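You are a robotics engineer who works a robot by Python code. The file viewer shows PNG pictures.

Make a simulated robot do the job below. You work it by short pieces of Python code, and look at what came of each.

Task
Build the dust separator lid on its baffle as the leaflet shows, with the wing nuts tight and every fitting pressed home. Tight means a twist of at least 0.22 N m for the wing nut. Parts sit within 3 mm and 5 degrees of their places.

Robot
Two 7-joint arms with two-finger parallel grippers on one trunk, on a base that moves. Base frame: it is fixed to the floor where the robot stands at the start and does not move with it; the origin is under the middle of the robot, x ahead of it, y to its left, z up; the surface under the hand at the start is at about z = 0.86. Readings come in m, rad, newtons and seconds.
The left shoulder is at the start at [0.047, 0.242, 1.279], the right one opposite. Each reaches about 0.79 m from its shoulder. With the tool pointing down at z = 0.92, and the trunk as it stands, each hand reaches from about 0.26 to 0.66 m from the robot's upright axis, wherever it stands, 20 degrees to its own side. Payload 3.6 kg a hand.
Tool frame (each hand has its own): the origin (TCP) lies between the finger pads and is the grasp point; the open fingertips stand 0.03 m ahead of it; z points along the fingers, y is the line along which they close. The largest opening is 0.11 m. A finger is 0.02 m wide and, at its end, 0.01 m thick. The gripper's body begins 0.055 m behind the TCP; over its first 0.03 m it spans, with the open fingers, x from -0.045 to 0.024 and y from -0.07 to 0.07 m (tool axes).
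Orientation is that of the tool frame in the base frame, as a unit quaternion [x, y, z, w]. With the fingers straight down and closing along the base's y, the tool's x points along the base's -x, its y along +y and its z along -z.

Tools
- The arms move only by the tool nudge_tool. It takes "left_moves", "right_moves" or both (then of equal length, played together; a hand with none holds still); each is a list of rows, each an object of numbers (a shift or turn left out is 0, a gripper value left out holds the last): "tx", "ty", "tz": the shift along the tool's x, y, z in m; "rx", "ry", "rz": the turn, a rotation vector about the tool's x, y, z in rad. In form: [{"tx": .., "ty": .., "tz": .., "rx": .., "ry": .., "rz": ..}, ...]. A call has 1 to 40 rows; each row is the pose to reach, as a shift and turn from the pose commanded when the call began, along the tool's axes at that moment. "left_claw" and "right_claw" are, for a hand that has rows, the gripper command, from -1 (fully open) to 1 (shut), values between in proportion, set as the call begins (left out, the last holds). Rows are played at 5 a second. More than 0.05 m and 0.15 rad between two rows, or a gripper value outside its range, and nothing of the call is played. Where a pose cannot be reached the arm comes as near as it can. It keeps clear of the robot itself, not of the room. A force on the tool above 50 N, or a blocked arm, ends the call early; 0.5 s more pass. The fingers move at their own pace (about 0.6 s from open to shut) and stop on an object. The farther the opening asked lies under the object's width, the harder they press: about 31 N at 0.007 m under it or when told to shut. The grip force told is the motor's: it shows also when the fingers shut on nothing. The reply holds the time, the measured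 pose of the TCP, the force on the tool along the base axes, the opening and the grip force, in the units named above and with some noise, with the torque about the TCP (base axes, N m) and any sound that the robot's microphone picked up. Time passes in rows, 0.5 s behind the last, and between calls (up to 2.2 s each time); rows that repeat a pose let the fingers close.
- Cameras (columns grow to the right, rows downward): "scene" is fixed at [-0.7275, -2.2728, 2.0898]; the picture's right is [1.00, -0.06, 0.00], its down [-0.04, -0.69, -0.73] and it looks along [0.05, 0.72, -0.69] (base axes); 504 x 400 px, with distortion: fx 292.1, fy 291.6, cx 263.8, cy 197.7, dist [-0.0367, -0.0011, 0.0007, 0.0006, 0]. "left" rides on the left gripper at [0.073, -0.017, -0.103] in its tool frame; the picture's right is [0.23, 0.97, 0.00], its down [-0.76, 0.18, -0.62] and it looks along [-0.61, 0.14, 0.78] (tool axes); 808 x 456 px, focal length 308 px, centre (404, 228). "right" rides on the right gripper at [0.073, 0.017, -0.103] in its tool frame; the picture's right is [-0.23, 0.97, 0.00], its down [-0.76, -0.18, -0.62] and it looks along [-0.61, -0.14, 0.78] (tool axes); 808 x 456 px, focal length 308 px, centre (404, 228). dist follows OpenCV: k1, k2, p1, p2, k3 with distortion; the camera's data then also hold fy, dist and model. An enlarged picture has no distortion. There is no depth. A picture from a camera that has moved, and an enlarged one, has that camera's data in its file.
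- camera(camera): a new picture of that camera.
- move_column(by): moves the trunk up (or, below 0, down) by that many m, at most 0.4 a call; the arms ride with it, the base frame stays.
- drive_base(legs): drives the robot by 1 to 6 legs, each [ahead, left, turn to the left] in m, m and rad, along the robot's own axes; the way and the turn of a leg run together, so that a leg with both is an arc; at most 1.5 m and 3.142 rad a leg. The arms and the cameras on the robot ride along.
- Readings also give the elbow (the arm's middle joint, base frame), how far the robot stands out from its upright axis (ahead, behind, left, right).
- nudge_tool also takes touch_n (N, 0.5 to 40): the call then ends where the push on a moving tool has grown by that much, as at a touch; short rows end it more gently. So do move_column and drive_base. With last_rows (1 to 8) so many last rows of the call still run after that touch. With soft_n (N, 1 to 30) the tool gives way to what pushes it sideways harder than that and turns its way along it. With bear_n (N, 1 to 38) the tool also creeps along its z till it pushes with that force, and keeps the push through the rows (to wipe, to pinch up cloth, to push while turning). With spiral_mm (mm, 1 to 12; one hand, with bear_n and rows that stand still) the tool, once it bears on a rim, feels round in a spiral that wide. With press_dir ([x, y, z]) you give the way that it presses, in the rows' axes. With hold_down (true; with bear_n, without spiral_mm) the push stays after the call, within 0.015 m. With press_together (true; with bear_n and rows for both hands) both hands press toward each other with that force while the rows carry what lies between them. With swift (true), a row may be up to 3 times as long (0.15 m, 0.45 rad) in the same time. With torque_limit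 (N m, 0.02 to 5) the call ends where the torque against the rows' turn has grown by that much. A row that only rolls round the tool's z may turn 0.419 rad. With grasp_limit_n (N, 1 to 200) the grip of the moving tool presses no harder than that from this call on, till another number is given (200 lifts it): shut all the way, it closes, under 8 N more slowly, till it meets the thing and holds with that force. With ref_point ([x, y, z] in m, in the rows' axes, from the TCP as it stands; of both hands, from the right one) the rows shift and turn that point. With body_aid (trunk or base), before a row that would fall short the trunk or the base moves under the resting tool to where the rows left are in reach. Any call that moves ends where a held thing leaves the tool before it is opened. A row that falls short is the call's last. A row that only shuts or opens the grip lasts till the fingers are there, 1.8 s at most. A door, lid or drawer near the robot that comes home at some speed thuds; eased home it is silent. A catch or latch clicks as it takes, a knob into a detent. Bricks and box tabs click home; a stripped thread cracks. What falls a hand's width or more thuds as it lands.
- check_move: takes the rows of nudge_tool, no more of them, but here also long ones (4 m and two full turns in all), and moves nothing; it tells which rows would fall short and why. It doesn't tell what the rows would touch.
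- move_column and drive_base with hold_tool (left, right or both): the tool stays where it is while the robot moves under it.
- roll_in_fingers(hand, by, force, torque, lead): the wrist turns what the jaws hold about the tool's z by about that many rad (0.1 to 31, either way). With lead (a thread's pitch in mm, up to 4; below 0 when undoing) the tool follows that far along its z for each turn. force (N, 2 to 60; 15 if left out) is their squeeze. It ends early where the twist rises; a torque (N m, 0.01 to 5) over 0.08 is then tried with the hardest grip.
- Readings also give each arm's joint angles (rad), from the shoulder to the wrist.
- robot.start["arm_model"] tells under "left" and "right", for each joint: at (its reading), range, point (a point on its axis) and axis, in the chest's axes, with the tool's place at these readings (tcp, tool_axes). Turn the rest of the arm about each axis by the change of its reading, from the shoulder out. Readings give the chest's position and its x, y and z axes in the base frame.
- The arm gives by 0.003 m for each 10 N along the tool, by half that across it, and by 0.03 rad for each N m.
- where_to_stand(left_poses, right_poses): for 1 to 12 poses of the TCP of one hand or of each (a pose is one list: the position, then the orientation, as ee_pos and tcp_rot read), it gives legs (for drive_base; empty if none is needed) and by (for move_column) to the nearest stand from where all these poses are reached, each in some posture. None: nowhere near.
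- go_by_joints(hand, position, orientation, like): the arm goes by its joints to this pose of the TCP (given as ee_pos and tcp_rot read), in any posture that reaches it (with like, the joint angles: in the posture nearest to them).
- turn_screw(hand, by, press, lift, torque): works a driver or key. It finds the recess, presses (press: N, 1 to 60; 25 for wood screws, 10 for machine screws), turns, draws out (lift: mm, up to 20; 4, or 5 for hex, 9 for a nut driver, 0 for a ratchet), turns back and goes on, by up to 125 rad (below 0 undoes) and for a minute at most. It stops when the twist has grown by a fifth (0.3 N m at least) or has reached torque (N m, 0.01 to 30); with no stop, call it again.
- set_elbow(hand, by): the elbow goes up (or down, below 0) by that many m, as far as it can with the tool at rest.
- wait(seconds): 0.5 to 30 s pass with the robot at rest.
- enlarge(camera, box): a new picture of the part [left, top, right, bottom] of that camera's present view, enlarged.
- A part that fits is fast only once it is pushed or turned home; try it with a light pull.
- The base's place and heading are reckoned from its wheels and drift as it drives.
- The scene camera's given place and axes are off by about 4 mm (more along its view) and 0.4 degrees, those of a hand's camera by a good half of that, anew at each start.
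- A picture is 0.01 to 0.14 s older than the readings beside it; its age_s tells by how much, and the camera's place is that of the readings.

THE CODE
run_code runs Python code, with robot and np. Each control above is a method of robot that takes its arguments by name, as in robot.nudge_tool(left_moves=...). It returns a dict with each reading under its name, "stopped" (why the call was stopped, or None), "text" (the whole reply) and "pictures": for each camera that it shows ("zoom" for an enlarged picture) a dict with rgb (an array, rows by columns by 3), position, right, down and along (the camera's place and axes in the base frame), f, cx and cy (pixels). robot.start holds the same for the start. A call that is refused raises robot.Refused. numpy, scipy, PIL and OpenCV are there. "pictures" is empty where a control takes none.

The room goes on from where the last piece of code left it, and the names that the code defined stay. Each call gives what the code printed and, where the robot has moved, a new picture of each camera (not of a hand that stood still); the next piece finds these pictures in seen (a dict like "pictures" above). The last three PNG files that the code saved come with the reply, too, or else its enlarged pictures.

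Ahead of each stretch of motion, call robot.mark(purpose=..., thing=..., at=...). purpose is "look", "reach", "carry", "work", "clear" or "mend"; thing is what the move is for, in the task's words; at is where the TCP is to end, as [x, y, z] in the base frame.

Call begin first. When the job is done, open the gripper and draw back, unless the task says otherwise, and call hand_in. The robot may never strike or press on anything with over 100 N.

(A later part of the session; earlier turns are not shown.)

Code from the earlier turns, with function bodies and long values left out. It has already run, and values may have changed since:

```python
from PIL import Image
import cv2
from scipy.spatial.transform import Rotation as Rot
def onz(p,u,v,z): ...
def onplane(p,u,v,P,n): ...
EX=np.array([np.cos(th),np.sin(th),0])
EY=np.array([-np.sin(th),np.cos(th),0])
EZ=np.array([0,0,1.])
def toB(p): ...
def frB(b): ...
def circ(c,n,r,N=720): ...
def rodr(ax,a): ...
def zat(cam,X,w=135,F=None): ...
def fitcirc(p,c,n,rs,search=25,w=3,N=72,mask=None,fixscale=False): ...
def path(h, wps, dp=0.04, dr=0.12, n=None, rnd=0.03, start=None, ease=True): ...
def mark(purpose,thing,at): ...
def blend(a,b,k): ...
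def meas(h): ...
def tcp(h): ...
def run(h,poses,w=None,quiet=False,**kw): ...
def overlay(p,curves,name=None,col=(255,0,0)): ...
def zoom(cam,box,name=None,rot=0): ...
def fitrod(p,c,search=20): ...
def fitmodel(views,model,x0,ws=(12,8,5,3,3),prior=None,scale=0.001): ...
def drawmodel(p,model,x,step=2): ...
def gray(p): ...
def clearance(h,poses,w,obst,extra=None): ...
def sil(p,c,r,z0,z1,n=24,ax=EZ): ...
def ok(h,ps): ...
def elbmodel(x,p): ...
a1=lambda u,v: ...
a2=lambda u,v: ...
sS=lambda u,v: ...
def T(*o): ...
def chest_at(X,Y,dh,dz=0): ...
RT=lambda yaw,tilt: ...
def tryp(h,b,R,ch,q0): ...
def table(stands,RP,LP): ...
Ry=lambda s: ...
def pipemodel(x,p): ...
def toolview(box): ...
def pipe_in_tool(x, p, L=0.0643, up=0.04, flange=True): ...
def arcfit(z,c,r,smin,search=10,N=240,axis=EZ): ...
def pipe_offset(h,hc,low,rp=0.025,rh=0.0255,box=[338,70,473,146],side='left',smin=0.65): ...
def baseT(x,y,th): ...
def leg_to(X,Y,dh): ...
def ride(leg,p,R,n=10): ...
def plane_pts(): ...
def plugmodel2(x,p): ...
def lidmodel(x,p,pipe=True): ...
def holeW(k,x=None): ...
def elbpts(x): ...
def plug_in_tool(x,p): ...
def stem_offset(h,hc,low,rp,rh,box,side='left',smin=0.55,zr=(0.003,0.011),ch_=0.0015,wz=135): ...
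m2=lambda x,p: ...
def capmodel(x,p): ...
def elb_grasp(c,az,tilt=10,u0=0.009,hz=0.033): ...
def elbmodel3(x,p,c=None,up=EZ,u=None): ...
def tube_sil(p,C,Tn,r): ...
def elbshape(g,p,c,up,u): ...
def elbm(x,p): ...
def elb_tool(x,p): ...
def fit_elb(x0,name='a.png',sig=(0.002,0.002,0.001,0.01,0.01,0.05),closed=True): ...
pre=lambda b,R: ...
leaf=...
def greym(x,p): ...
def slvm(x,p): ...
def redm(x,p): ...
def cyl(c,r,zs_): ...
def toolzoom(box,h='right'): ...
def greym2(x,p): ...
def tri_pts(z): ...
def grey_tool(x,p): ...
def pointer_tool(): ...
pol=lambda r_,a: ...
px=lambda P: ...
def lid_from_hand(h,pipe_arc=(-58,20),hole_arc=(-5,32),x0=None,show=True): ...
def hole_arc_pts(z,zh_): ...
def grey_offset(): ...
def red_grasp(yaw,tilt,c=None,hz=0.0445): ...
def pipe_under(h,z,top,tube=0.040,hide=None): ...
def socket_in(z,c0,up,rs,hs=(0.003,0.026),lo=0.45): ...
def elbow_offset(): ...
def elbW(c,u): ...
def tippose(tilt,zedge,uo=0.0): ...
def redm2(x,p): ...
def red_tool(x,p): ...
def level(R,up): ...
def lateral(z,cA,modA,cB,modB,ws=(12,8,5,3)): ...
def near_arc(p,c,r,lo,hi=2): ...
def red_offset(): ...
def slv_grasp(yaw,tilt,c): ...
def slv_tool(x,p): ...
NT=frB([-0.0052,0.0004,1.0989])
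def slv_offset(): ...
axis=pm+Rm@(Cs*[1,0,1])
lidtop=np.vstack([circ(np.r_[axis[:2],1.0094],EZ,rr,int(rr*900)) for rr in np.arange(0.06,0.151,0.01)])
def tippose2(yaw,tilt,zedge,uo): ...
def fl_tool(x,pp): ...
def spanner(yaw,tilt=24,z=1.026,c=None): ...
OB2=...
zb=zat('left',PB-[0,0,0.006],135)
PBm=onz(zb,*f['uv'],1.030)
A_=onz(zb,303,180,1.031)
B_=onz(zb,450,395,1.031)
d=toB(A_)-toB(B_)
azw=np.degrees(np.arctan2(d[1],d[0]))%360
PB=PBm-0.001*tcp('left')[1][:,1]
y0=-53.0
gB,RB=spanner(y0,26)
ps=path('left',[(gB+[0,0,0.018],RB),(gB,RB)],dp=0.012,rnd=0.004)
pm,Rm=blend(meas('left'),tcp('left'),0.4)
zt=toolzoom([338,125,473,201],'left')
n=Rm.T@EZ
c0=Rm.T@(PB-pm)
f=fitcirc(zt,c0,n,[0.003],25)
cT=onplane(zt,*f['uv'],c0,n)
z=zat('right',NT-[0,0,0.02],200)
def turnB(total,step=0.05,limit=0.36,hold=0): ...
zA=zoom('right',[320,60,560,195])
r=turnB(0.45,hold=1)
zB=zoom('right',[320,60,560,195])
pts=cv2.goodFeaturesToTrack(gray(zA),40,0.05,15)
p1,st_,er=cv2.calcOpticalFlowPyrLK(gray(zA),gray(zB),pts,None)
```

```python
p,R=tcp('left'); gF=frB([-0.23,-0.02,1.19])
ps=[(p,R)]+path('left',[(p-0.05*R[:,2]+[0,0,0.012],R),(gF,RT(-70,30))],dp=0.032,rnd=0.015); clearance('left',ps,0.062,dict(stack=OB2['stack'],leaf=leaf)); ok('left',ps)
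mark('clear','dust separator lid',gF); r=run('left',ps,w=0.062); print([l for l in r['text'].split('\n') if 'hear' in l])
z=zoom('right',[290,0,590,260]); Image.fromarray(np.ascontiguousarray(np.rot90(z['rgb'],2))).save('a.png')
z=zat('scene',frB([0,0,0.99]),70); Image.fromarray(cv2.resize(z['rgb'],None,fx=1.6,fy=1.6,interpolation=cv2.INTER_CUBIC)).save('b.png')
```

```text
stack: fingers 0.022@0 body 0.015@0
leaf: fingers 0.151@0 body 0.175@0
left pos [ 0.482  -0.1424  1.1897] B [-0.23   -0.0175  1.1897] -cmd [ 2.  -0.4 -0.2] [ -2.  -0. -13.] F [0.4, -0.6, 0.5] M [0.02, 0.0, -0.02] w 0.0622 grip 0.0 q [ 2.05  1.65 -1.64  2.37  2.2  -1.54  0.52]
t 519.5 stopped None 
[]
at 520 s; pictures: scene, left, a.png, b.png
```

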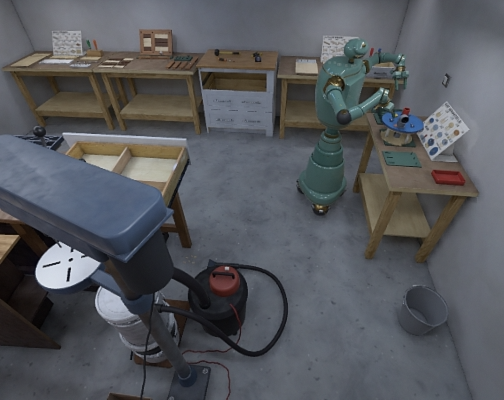

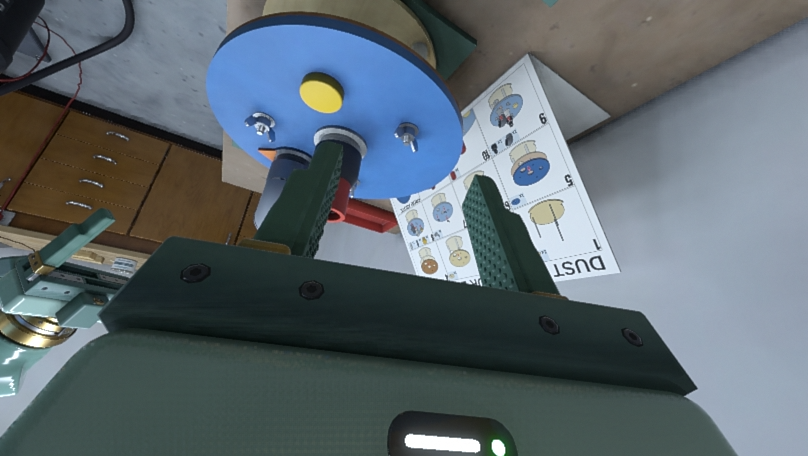

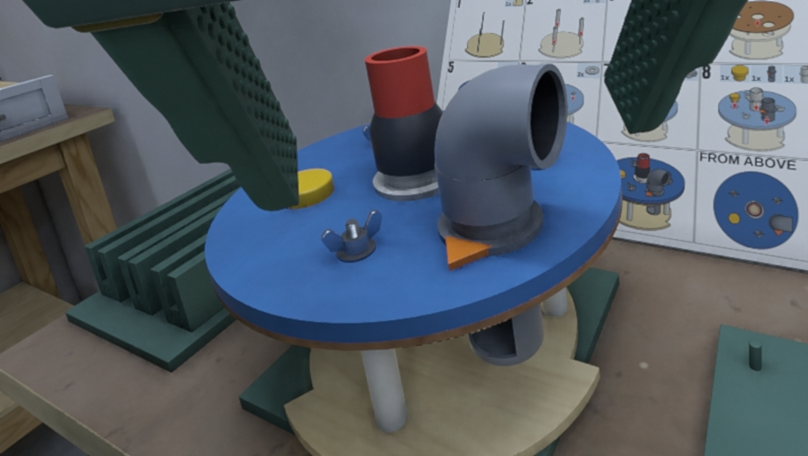

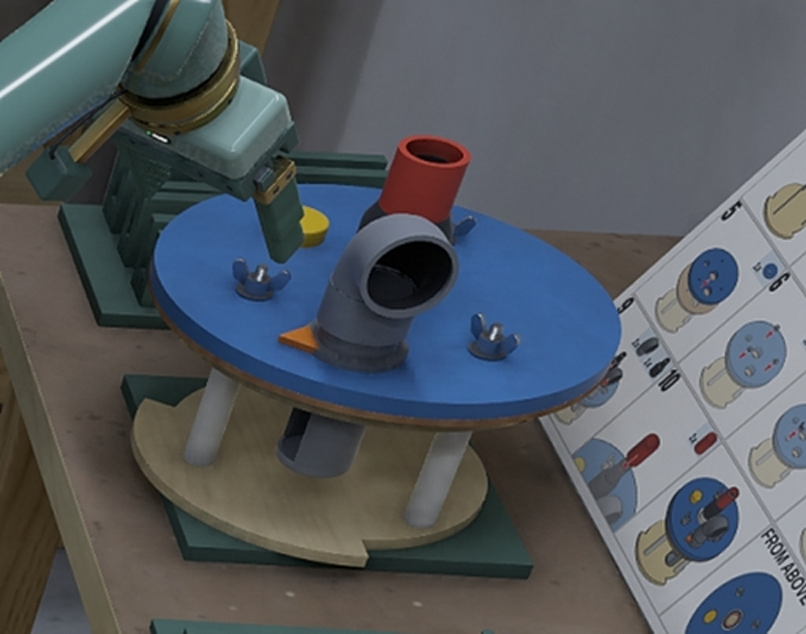

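```python
z=zoom('right',[335,100,495,240])
def final(x,p):
    c=np.r_[x[:2],1.0094+x[2]]; u=np.cos(x[3])*EX+np.sin(x[3])*EY; b=c+[0,0,x[4]]; ce=b+[0,0,0.0593]+x[5]*u
    return [near_arc(p,c+[0,0,0.0003],0.033,0.75,0.93),near_arc(p,b+[0,0,0.0003],0.0288,0.3),near_arc(p,b+[0,0,0.0305],0.0279,0.3)]+sil(p,b,0.0288,0.003,0.026)+[(circ(ce,u,x[6],90),np.ones(90,bool))]
x0=np.r_[frB([0.0785,-0.039,0])[:2],0,0,0.017,0.048,0.0248]
x,st,sd=fitmodel([z],final,x0,ws=(14,9,6,4,3),scale=np.r_[0.001,0.001,0.001,0.02,0.001,0.001,0.001],prior=lambda x:(x-x0)/np.r_[0.003,0.003,0.001,0.2,0.003,0.002,0.002]); print('elbow axis',toB(np.r_[x[:2],0]),'mouth az %.1f'%np.degrees(x[3]),'socket above lid %.1f'%(x[4]*1000),x[5:],st)
def stackm(y,p):
    c=np.r_[y[:2],1.0094+y[2]]; return [near_arc(p,c+[0,0,0.005],0.033,0.6),near_arc(p,c+[0,0,y[3]],0.0288,0.6),near_arc(p,c+[0,0,y[4]],0.0225,0.3),near_arc(p,c+[0,0,y[4]+0.04],0.0225,-2)]+sil(p,c+[0,0,y[4]],0.0225,0.004,0.036)
y0_=np.r_[axis[:2],0,0.017,0.059]; y,st,sd=fitmodel([z],stackm,y0_,ws=(9,6,4,3),prior=lambda y:(y-y0_)/np.r_[0.003,0.003,0.001,0.003,0.003]); print('stack',toB(np.r_[y[:2],0]),(y[2:]*1000).round(1),st)
zr_=zoom('right',[430,95,510,150]); f=fitrod(zr_,frB([0.011,-0.09,1.03]),30); A_=onz(zr_,*f['uv'],1.03); d=toB(A_)-toB(np.r_[y[:2],0]); print('rod A az',np.degrees(np.arctan2(d[1],d[0])),f['inl'])
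d=toB(np.r_[x[:2],0])-toB(np.r_[y[:2],0]); print('inlet az',np.degrees(np.arctan2(d[1],d[0])),np.hypot(*d[:2]))
Image.fromarray(np.ascontiguousarray(np.rot90(overlay(z,[C[v][::2] for C,v in final(x,z)+stackm(y,z) if v.any()]),2))).save('a.png')
zl=zoom('left',[465,75,545,135]); Image.fromarray(np.ascontiguousarray(np.rot90(zl['rgb'],2))).save('b.png')
zl=zoom('right',[270,120,340,180]); Image.fromarray(np.ascontiguousarray(np.rot90(zl['rgb'],2))).save('c.png')
```

```text
elbow axis [ 0.077  -0.0355  0.    ] mouth az -0.7 socket above lid 17.4 [0.0483 0.0266] {0: (13, 0.85), 1: (71, 0.97), 2: (16, 0.25), 3: (19, 0.79), 4: (24, 0.5), 5: (77, 0.66)}
stack [-0.0055  0.0018  0.    ] [-1.1 17.4 59.6] {0: (41, 0.98), 1: (44, 0.93), 2: (72, 1.0), 3: (134, 0.67), 4: (24, 1.0), 5: (24, 1.0)}
rod A az -78.61865211010051 0.7222222222222222
inlet az -24.371173548737595 0.09057170136056374
at 520 s; pictures: a.png, b.png, c.png
```

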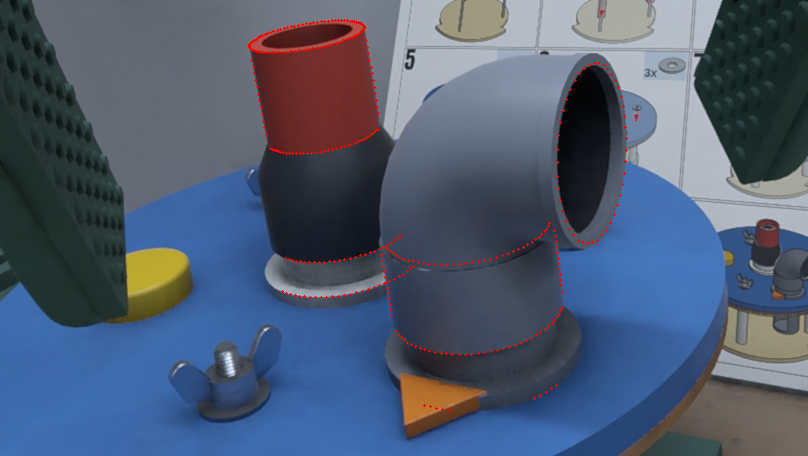

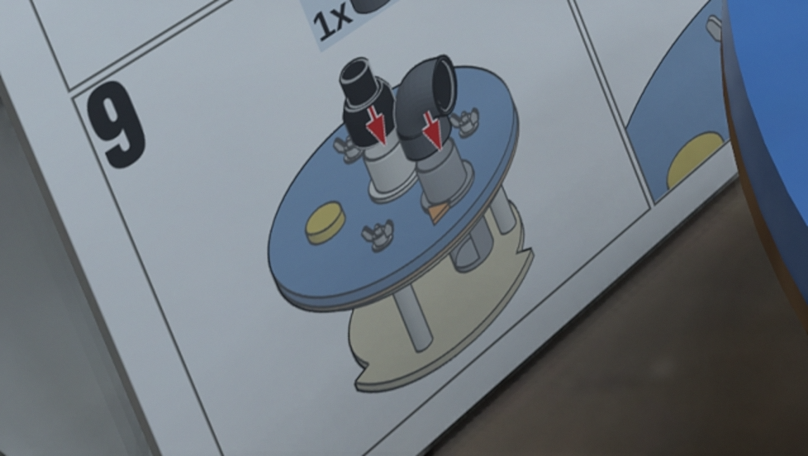

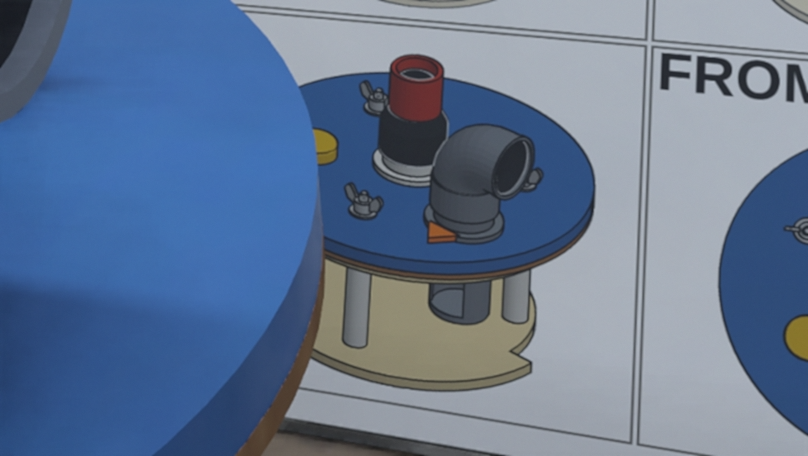

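```python
def mouth(w,p):
    u=np.cos(w[0])*EX+np.sin(w[0])*EY; ce=np.r_[x[:2],1.0094+x[2]+x[4]+w[1]]+w[2]*u; C=circ(ce,u,0.0289,90); n=(C-ce)/0.0289; d=p['position']-C; d/=np.linalg.norm(d,axis=1)[:,None]
    return [(circ(ce,u,w[3],90),np.ones(90,bool)),(C,(n*d).sum(1)<-0.1)]
for a0 in (-3,0,3):
    w0=np.r_[np.radians(a0),0.0593,0.0475,0.0245]; w,st,sd=fitmodel([z],mouth,w0,ws=(7,5,3,3),scale=np.r_[0.02,0.001,0.001,0.001]); print('mouth az %.1f'%np.degrees(w[0]),w[1:].round(4),st)
Image.fromarray(np.ascontiguousarray(np.rot90(drawmodel(z,mouth,w),2))).save('a.png')
```

```text
mouth az -0.4 [0.06   0.0476 0.0253] {0: (68, 0.99), 1: (45, 1.0)}
mouth az -0.4 [0.06   0.0476 0.0253] {0: (68, 0.99), 1: (45, 1.0)}
mouth az -0.1 [0.0583 0.0478 0.027 ] {0: (79, 0.65), 1: (34, 0.38)}
at 520 s; pictures: a.png
```

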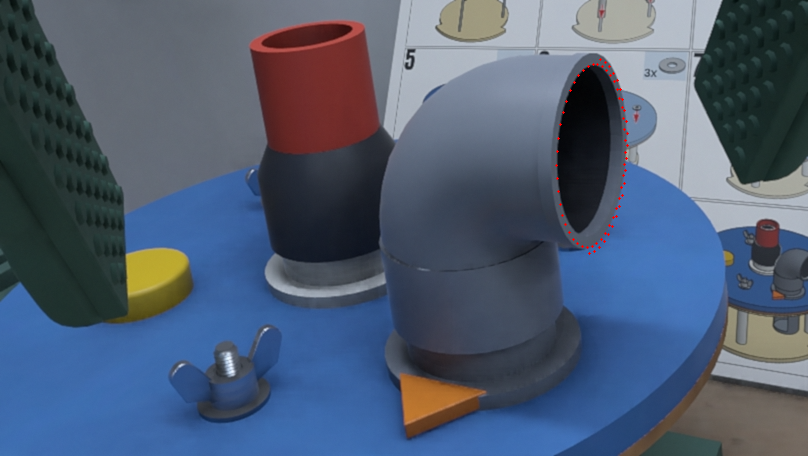

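Request:
hand_in()

```text
Handed in.
```

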